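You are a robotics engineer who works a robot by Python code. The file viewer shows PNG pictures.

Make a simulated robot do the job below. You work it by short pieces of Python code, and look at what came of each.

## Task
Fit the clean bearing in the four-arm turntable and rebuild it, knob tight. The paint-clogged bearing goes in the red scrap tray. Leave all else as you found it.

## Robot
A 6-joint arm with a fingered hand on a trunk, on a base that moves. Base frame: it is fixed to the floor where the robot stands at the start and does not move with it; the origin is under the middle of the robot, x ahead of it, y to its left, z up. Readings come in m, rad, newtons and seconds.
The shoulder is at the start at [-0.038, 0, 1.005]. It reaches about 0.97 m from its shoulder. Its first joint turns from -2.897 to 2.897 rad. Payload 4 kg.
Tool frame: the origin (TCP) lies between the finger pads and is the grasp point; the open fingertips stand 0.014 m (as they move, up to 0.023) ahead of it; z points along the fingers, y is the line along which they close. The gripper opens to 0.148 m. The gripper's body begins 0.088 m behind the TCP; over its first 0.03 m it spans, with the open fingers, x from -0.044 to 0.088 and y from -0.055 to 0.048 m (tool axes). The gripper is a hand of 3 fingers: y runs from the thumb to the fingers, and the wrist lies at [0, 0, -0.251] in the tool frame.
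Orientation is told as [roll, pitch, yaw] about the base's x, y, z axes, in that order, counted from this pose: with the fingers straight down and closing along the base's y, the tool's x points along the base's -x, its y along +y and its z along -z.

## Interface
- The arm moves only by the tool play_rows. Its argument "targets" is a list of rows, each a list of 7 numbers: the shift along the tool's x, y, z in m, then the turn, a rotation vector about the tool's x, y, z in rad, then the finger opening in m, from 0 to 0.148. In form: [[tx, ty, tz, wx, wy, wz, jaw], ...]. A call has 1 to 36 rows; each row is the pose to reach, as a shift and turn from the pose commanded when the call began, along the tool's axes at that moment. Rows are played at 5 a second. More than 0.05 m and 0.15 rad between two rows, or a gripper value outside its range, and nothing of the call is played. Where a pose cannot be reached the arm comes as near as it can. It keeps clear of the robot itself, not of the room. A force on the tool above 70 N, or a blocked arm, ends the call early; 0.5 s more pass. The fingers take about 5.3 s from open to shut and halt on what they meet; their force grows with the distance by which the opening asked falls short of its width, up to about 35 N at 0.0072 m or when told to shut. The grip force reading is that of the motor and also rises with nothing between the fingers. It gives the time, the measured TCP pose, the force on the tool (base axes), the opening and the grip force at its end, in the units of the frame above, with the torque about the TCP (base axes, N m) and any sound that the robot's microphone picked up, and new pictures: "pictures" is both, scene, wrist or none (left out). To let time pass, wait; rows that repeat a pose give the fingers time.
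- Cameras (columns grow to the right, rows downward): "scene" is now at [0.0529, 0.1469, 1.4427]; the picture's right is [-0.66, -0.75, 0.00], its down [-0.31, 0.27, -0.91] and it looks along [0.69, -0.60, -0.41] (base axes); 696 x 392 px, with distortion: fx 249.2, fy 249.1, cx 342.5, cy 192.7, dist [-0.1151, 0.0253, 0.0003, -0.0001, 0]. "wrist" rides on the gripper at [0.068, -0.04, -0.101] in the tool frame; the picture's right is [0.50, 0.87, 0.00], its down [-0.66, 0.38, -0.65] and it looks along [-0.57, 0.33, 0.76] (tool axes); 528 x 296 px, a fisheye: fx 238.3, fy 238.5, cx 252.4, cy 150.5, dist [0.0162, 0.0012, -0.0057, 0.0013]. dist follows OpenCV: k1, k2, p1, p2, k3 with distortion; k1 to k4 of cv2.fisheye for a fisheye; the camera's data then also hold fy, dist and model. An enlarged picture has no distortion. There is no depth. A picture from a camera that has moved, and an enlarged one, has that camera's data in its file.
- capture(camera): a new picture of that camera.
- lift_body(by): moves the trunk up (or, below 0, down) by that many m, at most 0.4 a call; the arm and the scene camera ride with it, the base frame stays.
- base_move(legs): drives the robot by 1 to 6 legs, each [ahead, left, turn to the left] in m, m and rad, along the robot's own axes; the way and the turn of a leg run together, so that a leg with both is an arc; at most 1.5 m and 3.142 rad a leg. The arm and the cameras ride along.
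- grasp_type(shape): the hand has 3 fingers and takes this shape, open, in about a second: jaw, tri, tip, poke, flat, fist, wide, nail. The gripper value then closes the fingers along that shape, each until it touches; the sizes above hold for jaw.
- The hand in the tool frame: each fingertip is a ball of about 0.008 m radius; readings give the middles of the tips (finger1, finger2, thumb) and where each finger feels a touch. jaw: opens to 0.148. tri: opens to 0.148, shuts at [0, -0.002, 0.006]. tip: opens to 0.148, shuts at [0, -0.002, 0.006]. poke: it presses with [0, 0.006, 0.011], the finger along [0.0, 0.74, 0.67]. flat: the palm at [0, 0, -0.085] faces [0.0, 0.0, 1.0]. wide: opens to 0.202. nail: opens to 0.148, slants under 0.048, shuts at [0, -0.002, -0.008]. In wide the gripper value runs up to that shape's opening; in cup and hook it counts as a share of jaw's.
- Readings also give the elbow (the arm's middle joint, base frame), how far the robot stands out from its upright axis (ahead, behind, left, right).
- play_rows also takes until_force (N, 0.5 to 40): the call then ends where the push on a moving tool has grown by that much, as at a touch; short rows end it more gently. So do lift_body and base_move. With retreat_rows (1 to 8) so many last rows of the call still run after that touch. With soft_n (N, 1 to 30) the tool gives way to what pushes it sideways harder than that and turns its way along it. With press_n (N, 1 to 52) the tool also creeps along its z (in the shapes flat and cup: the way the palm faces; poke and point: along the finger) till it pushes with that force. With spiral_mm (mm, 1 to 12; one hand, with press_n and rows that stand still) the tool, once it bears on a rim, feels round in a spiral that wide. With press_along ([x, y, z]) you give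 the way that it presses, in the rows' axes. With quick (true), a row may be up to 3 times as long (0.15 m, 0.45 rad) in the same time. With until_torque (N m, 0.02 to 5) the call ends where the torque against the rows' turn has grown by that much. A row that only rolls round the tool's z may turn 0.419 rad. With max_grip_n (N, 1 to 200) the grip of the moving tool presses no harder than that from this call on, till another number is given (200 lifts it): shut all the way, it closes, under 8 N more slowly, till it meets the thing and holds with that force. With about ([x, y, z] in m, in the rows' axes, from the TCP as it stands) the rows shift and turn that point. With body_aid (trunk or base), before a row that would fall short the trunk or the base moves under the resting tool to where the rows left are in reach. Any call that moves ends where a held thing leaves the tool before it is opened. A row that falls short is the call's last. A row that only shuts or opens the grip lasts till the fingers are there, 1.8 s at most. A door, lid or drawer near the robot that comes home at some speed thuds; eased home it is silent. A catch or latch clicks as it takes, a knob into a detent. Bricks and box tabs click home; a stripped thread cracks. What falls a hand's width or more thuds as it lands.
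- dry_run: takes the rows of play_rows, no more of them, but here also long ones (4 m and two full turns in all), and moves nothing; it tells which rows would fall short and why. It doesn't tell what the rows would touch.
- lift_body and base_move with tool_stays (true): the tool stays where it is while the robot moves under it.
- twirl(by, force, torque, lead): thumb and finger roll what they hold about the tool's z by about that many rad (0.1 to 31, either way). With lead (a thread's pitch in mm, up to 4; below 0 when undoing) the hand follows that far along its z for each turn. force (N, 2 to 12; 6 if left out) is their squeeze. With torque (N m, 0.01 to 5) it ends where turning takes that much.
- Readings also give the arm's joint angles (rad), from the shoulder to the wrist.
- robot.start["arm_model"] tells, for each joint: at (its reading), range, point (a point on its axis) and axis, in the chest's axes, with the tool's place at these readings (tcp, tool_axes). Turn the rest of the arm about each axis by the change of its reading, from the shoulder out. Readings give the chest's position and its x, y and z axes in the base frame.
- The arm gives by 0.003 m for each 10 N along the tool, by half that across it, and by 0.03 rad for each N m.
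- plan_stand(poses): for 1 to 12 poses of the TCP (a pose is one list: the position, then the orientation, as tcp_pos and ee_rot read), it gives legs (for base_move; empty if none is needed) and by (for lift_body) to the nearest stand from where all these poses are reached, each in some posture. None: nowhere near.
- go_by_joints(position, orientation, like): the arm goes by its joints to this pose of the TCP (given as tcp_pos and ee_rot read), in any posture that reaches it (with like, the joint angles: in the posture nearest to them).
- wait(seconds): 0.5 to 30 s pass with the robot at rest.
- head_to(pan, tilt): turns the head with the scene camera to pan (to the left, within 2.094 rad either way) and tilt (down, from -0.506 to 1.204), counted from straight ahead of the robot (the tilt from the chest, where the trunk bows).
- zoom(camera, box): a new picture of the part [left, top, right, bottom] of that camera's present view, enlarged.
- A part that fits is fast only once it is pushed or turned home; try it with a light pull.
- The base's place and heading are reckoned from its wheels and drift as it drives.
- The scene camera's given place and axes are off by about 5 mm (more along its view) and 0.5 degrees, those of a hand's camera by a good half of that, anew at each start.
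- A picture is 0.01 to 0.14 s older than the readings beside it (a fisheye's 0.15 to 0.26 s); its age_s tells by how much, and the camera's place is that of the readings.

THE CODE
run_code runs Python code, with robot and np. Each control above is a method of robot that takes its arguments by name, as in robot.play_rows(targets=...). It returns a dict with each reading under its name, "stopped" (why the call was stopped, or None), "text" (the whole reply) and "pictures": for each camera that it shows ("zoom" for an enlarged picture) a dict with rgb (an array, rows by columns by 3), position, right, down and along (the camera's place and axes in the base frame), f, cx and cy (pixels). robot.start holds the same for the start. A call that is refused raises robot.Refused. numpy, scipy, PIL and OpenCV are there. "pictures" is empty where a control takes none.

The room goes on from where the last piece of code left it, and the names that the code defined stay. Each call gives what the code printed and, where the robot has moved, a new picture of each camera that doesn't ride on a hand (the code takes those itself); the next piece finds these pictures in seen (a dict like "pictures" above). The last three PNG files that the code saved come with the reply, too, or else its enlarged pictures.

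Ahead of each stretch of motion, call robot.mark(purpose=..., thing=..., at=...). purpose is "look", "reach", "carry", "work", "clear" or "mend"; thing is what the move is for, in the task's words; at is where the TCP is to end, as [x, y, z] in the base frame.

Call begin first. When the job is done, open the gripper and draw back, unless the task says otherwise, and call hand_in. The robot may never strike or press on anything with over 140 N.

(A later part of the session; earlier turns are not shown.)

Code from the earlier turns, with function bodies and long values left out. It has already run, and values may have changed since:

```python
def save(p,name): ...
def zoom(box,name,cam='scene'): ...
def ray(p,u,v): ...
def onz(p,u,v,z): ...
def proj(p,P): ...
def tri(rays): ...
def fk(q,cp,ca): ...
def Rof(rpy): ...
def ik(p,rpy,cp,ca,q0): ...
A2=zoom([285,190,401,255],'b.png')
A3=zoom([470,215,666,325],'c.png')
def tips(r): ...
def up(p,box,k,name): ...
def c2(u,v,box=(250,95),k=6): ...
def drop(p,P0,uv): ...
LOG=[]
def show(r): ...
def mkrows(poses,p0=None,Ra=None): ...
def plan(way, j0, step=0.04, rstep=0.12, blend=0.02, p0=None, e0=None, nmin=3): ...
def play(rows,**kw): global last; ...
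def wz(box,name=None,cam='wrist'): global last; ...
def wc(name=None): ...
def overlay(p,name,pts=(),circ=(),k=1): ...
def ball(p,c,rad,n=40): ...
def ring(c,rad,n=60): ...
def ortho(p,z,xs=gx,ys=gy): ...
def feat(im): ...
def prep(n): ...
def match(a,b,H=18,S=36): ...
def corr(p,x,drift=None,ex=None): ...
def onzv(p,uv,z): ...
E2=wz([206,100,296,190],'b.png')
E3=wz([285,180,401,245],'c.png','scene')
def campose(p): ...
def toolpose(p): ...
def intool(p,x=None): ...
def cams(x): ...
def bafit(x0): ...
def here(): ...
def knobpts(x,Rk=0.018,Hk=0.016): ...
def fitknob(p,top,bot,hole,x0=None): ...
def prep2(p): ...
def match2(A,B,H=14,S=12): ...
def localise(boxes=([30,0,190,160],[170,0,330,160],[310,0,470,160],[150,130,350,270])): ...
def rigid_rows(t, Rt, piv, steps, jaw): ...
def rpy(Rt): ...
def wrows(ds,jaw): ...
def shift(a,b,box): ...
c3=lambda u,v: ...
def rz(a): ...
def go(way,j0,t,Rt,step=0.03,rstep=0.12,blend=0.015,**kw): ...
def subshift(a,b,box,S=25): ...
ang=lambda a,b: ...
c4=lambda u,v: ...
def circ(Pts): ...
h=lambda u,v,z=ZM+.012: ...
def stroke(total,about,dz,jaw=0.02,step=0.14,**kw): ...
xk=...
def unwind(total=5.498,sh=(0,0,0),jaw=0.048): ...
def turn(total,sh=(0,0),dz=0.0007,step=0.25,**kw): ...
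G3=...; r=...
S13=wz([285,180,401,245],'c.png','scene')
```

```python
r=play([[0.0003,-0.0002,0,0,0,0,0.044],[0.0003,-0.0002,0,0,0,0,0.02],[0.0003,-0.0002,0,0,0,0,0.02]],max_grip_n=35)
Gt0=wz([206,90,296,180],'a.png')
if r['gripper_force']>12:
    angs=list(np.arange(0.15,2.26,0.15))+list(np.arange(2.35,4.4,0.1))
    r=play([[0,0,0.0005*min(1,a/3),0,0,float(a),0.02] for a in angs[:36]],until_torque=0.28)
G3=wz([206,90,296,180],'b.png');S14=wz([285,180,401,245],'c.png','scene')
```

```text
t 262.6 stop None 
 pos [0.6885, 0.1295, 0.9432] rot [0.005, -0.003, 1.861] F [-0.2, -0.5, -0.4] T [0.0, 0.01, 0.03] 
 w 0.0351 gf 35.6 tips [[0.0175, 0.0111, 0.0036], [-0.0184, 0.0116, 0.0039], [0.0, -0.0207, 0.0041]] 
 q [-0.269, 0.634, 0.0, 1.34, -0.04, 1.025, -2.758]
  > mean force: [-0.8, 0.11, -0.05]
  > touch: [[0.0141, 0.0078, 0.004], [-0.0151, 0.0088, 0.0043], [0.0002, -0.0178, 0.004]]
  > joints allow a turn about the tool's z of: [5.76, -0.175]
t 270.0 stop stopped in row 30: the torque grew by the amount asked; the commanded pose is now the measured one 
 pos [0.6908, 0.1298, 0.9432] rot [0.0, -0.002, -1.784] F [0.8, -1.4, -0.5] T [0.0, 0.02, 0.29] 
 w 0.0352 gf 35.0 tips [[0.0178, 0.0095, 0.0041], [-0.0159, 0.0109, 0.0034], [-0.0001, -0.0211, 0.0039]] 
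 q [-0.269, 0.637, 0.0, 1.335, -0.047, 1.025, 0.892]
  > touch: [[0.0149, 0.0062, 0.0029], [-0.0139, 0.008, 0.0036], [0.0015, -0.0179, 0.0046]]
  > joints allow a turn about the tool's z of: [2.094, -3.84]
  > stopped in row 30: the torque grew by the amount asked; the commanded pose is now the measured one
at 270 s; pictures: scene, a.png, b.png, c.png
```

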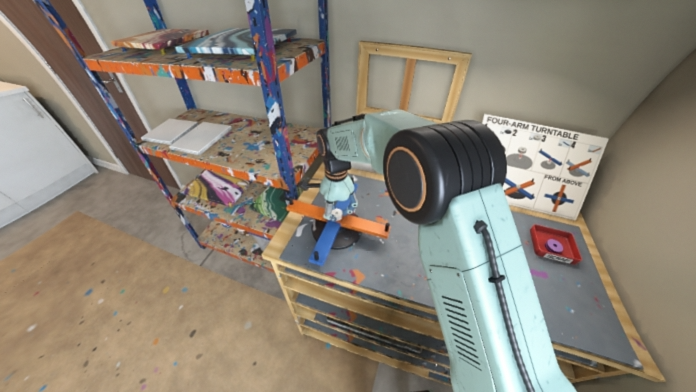

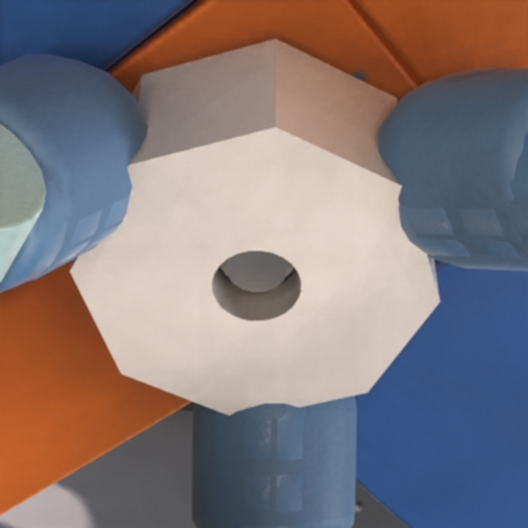

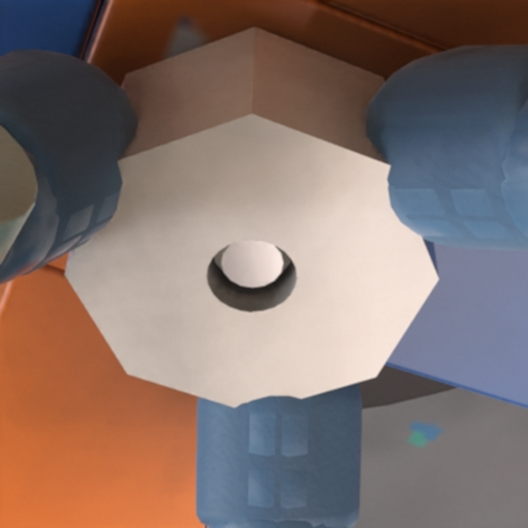

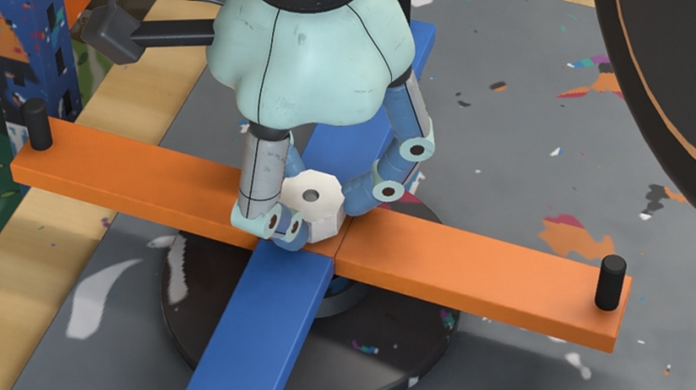

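```python
def pin_depth(p,uc,vtop,vpin,vbot,zt=-0.002):
    g=p['rgb'].astype(float).mean(2)[:,uc-3:uc+4].mean(1);d=np.abs(np.diff(g))
    def edge(v):
        k=np.arange(v-3,v+4);k0=k[d[k].argmax()];k=np.arange(k0-2,k0+3);return (d[k]*(k+.5)).sum()/d[k].sum()
    a,b,c_=edge(vtop),edge(vpin),edge(vbot);q=intool(p)
    cen=(onz(q,uc,a,zt)+onz(q,uc,c_,zt))/2;u=onz(q,uc,c_,zt)-cen;u/=np.linalg.norm(u)
    P_,_=tri([ray(q,uc,b),(cen+0.0031*u,np.array([0,0,1.]))]);return round(a,2),round(b,2),round(c_,2),round((P_[2]-zt)*1000,3)
print('as found',pin_depth(E2,265,185,233,257));print('before stroke',pin_depth(Gt0,256,250,292,320));print('now',pin_depth(G3,252,240,288,311))
for n,b in [('base mark',(345,320,382,348)),('base white',(160,235,192,295)),('mat',(60,250,150,350))]: print(n,subshift(S13,S14,b),subshift(E3,S14,b))
```

```text
as found (np.float64(185.57), np.float64(232.23), np.float64(256.39), np.float64(2.296))
before stroke (np.float64(250.59), np.float64(291.54), np.float64(320.16), np.float64(3.076))
now (np.float64(240.25), np.float64(287.1), np.float64(311.17), np.float64(2.29))
base mark [0.0885 0.0367 0.9791] [0.7551 0.7587 0.9626]
base white [0.1714 0.0163 0.9932] [0.4364 0.4753 0.9879]
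mat [0.1427 0.0948 0.9985] [0.3494 0.3679 0.9973]
at 270 s; pictures: none, as the robot has not moved
```

```python
r=play([[0,0,0,0,0,a,0.02] for a in (0.03,0.06,0.09,0.12,0.15,0.18,0.21,0.24)],until_torque=0.15)
G4=wz([206,90,296,180],'a.png');S15=wz([285,180,401,245],'b.png','scene')
for n,b in [('base mark',(345,320,382,348)),('base white',(160,235,192,295)),('mat',(60,250,150,350))]: print(n,subshift(S14,S15,b))
```

```text
t 271.0 stop stopped in row 4: the torque grew by the amount asked; the commanded pose is now the measured one 
 pos [0.6912, 0.1294, 0.9432] rot [-0.001, 0.002, -1.814] F [0.7, 0.7, 0.5] T [0.02, 0.03, 0.43] 
 w 0.0359 gf 34.8 tips [[0.0193, 0.0076, 0.0043], [-0.0159, 0.0109, 0.0034], [0.0, -0.0236, 0.0038]] 
 q [-0.265, 0.637, 0.0, 1.337, -0.042, 1.023, 0.915]
  > touch: [[0.0155, 0.0063, 0.0036], [-0.0129, 0.0072, 0.0037], [0.0018, -0.0192, 0.0045]]
  > joints allow a turn about the tool's z of: [2.094, -3.84]
  > stopped in row 4: the torque grew by the amount asked; the commanded pose is now the measured one
base mark [-0.0496  0.0376  0.9874]
base white [-0.0331  0.0013  0.9995]
mat [-0.0371 -0.023   0.9995]
at 271 s; pictures: scene, a.png, b.png
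```

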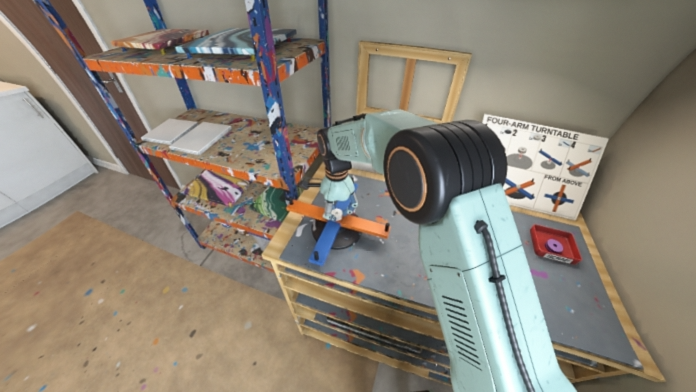

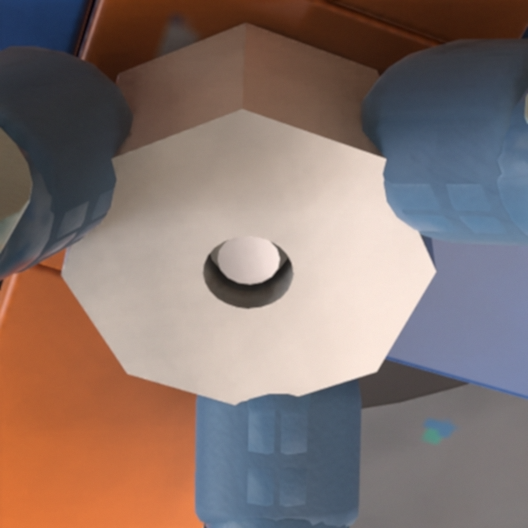

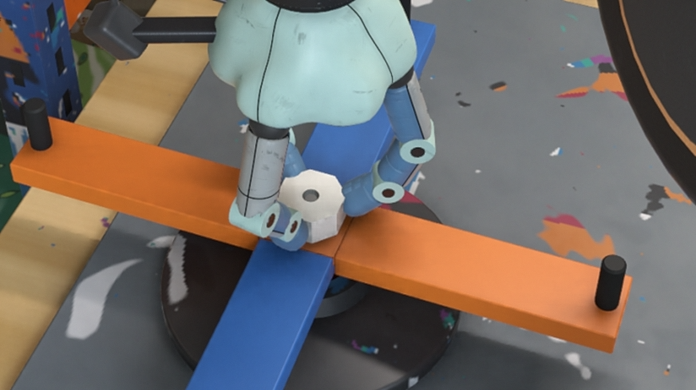

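```python
robot.mark(purpose='clear',thing='knob',at=[0.56,-0.10,1.12])
r=play([[0,0,0,0,0,0,0.055]])
p0,e0=here()
if 'touch' not in r['text'] or r['gripper_force']<1:
    r=go([([p0[0],p0[1],1.03],e0,0.075),([0.56,-0.10,1.12],[0,0,e0[2]],0.148)],0.055,p0,Rof(e0),step=0.028,blend=0.02)
Z1=wz([258,172,428,268],'a.png','scene');Z2=wz([285,190,401,255],None,'scene');up(Z2,(250,95,390,265),6,'b.png')
G1=wc('c.png')
```

```text
t 272.3 stop None 
 pos [0.691, 0.1294, 0.9427] rot [-0.002, 0.0, -1.825] F [-0.6, -0.7, -0.1] T [0.04, -0.02, -0.03] 
 w 0.0563 gf 0.1 tips [[0.0312, 0.0181, 0.0048], [-0.0302, 0.0175, 0.0047], [0.0, -0.0367, 0.0053]] 
 q [-0.267, 0.637, 0.0, 1.337, -0.044, 1.023, 0.929]
  > mean force: [0.45, -0.03, 0.19]
  > joints allow a turn about the tool's z of: [2.094, -3.84]
t 275.9 stop None 
 pos [0.5603, -0.0966, 1.1217] rot [-0.002, 0.002, -1.825] F [0.0, -0.5, -0.4] T [-0.03, 0.0, -0.01] 
 w 0.1466 gf 0.0 tips [[0.0708, 0.041, 0.0056], [-0.07, 0.0409, 0.0061], [-0.0005, -0.082, 0.0062]] 
 q [0.017, -0.129, 0.0, 1.96, 0.007, 1.159, 0.621]
  > joints allow a turn about the tool's z of: [2.269, -3.491]
at 276 s; pictures: scene, a.png, b.png, c.png
```

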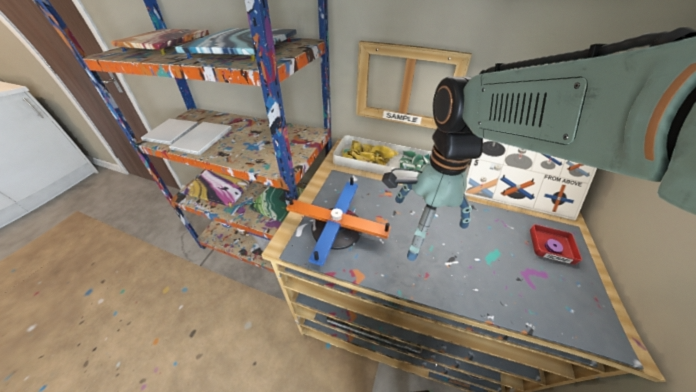

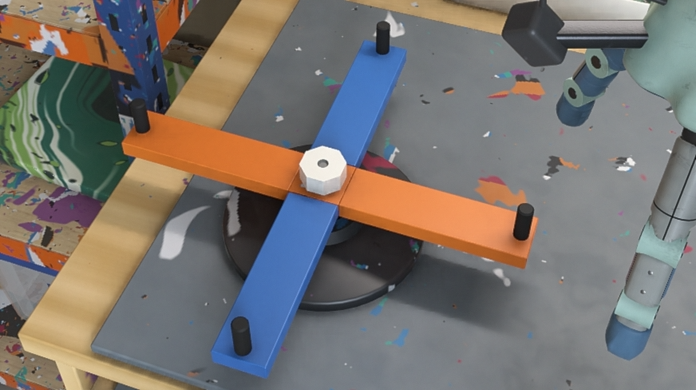

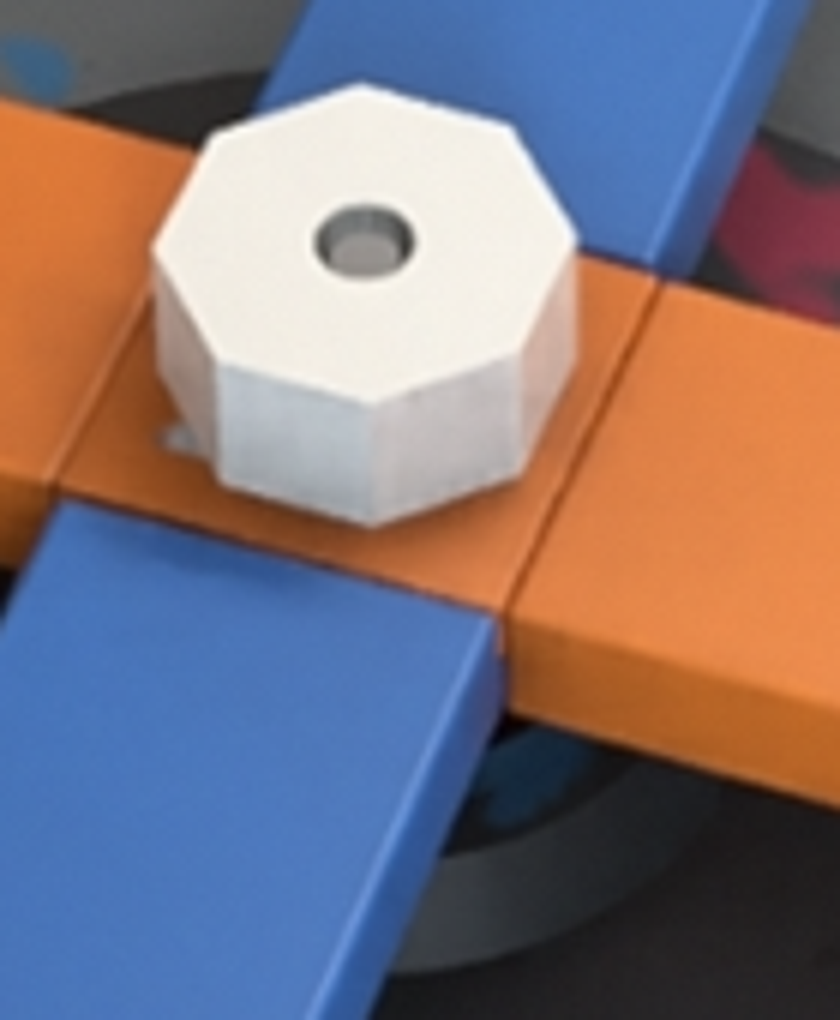

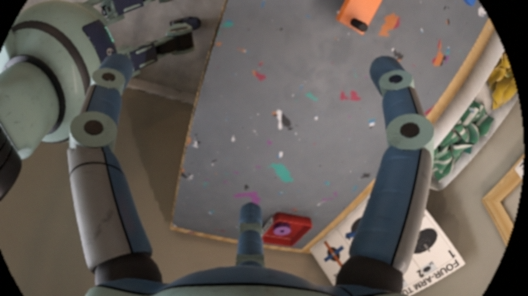

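```python
Z3=wz([470,215,666,325],'a.png','scene')
print('tray',subshift(A3,Z3,(245,128,365,172)),'knob',subshift(A2,Z2,(298,124,324,146)))
Z4=wz([250,100,660,380],'b.png','scene')
print([l for x in LOG for l in x['text'].split('\n') if 'sound' in l or 'heard' in l])
```

```text
tray [0.0726 0.1004 0.9156] knob [0.2823 0.3505 0.9797]
[]
at 276 s; pictures: a.png, b.png
```

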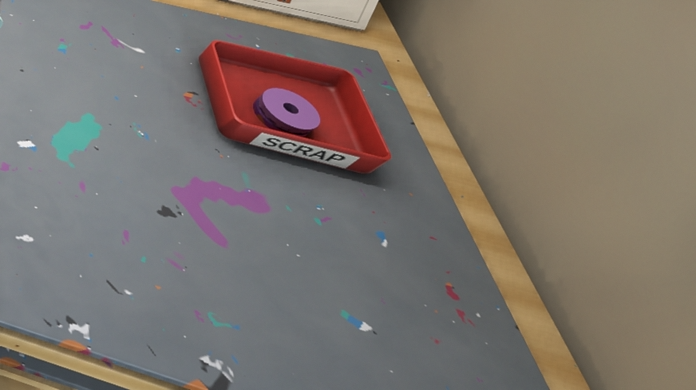

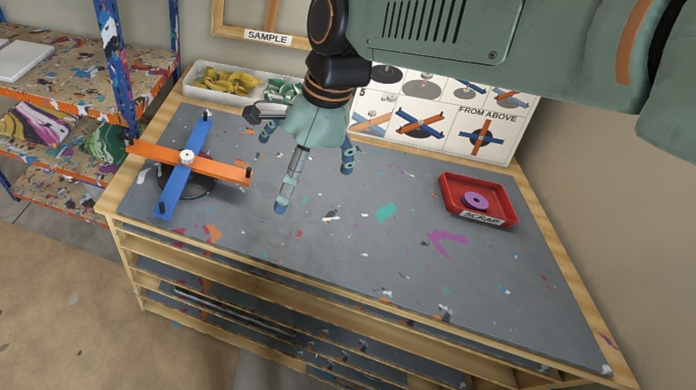

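Request:
hand_in()

```text
Handed in.
```

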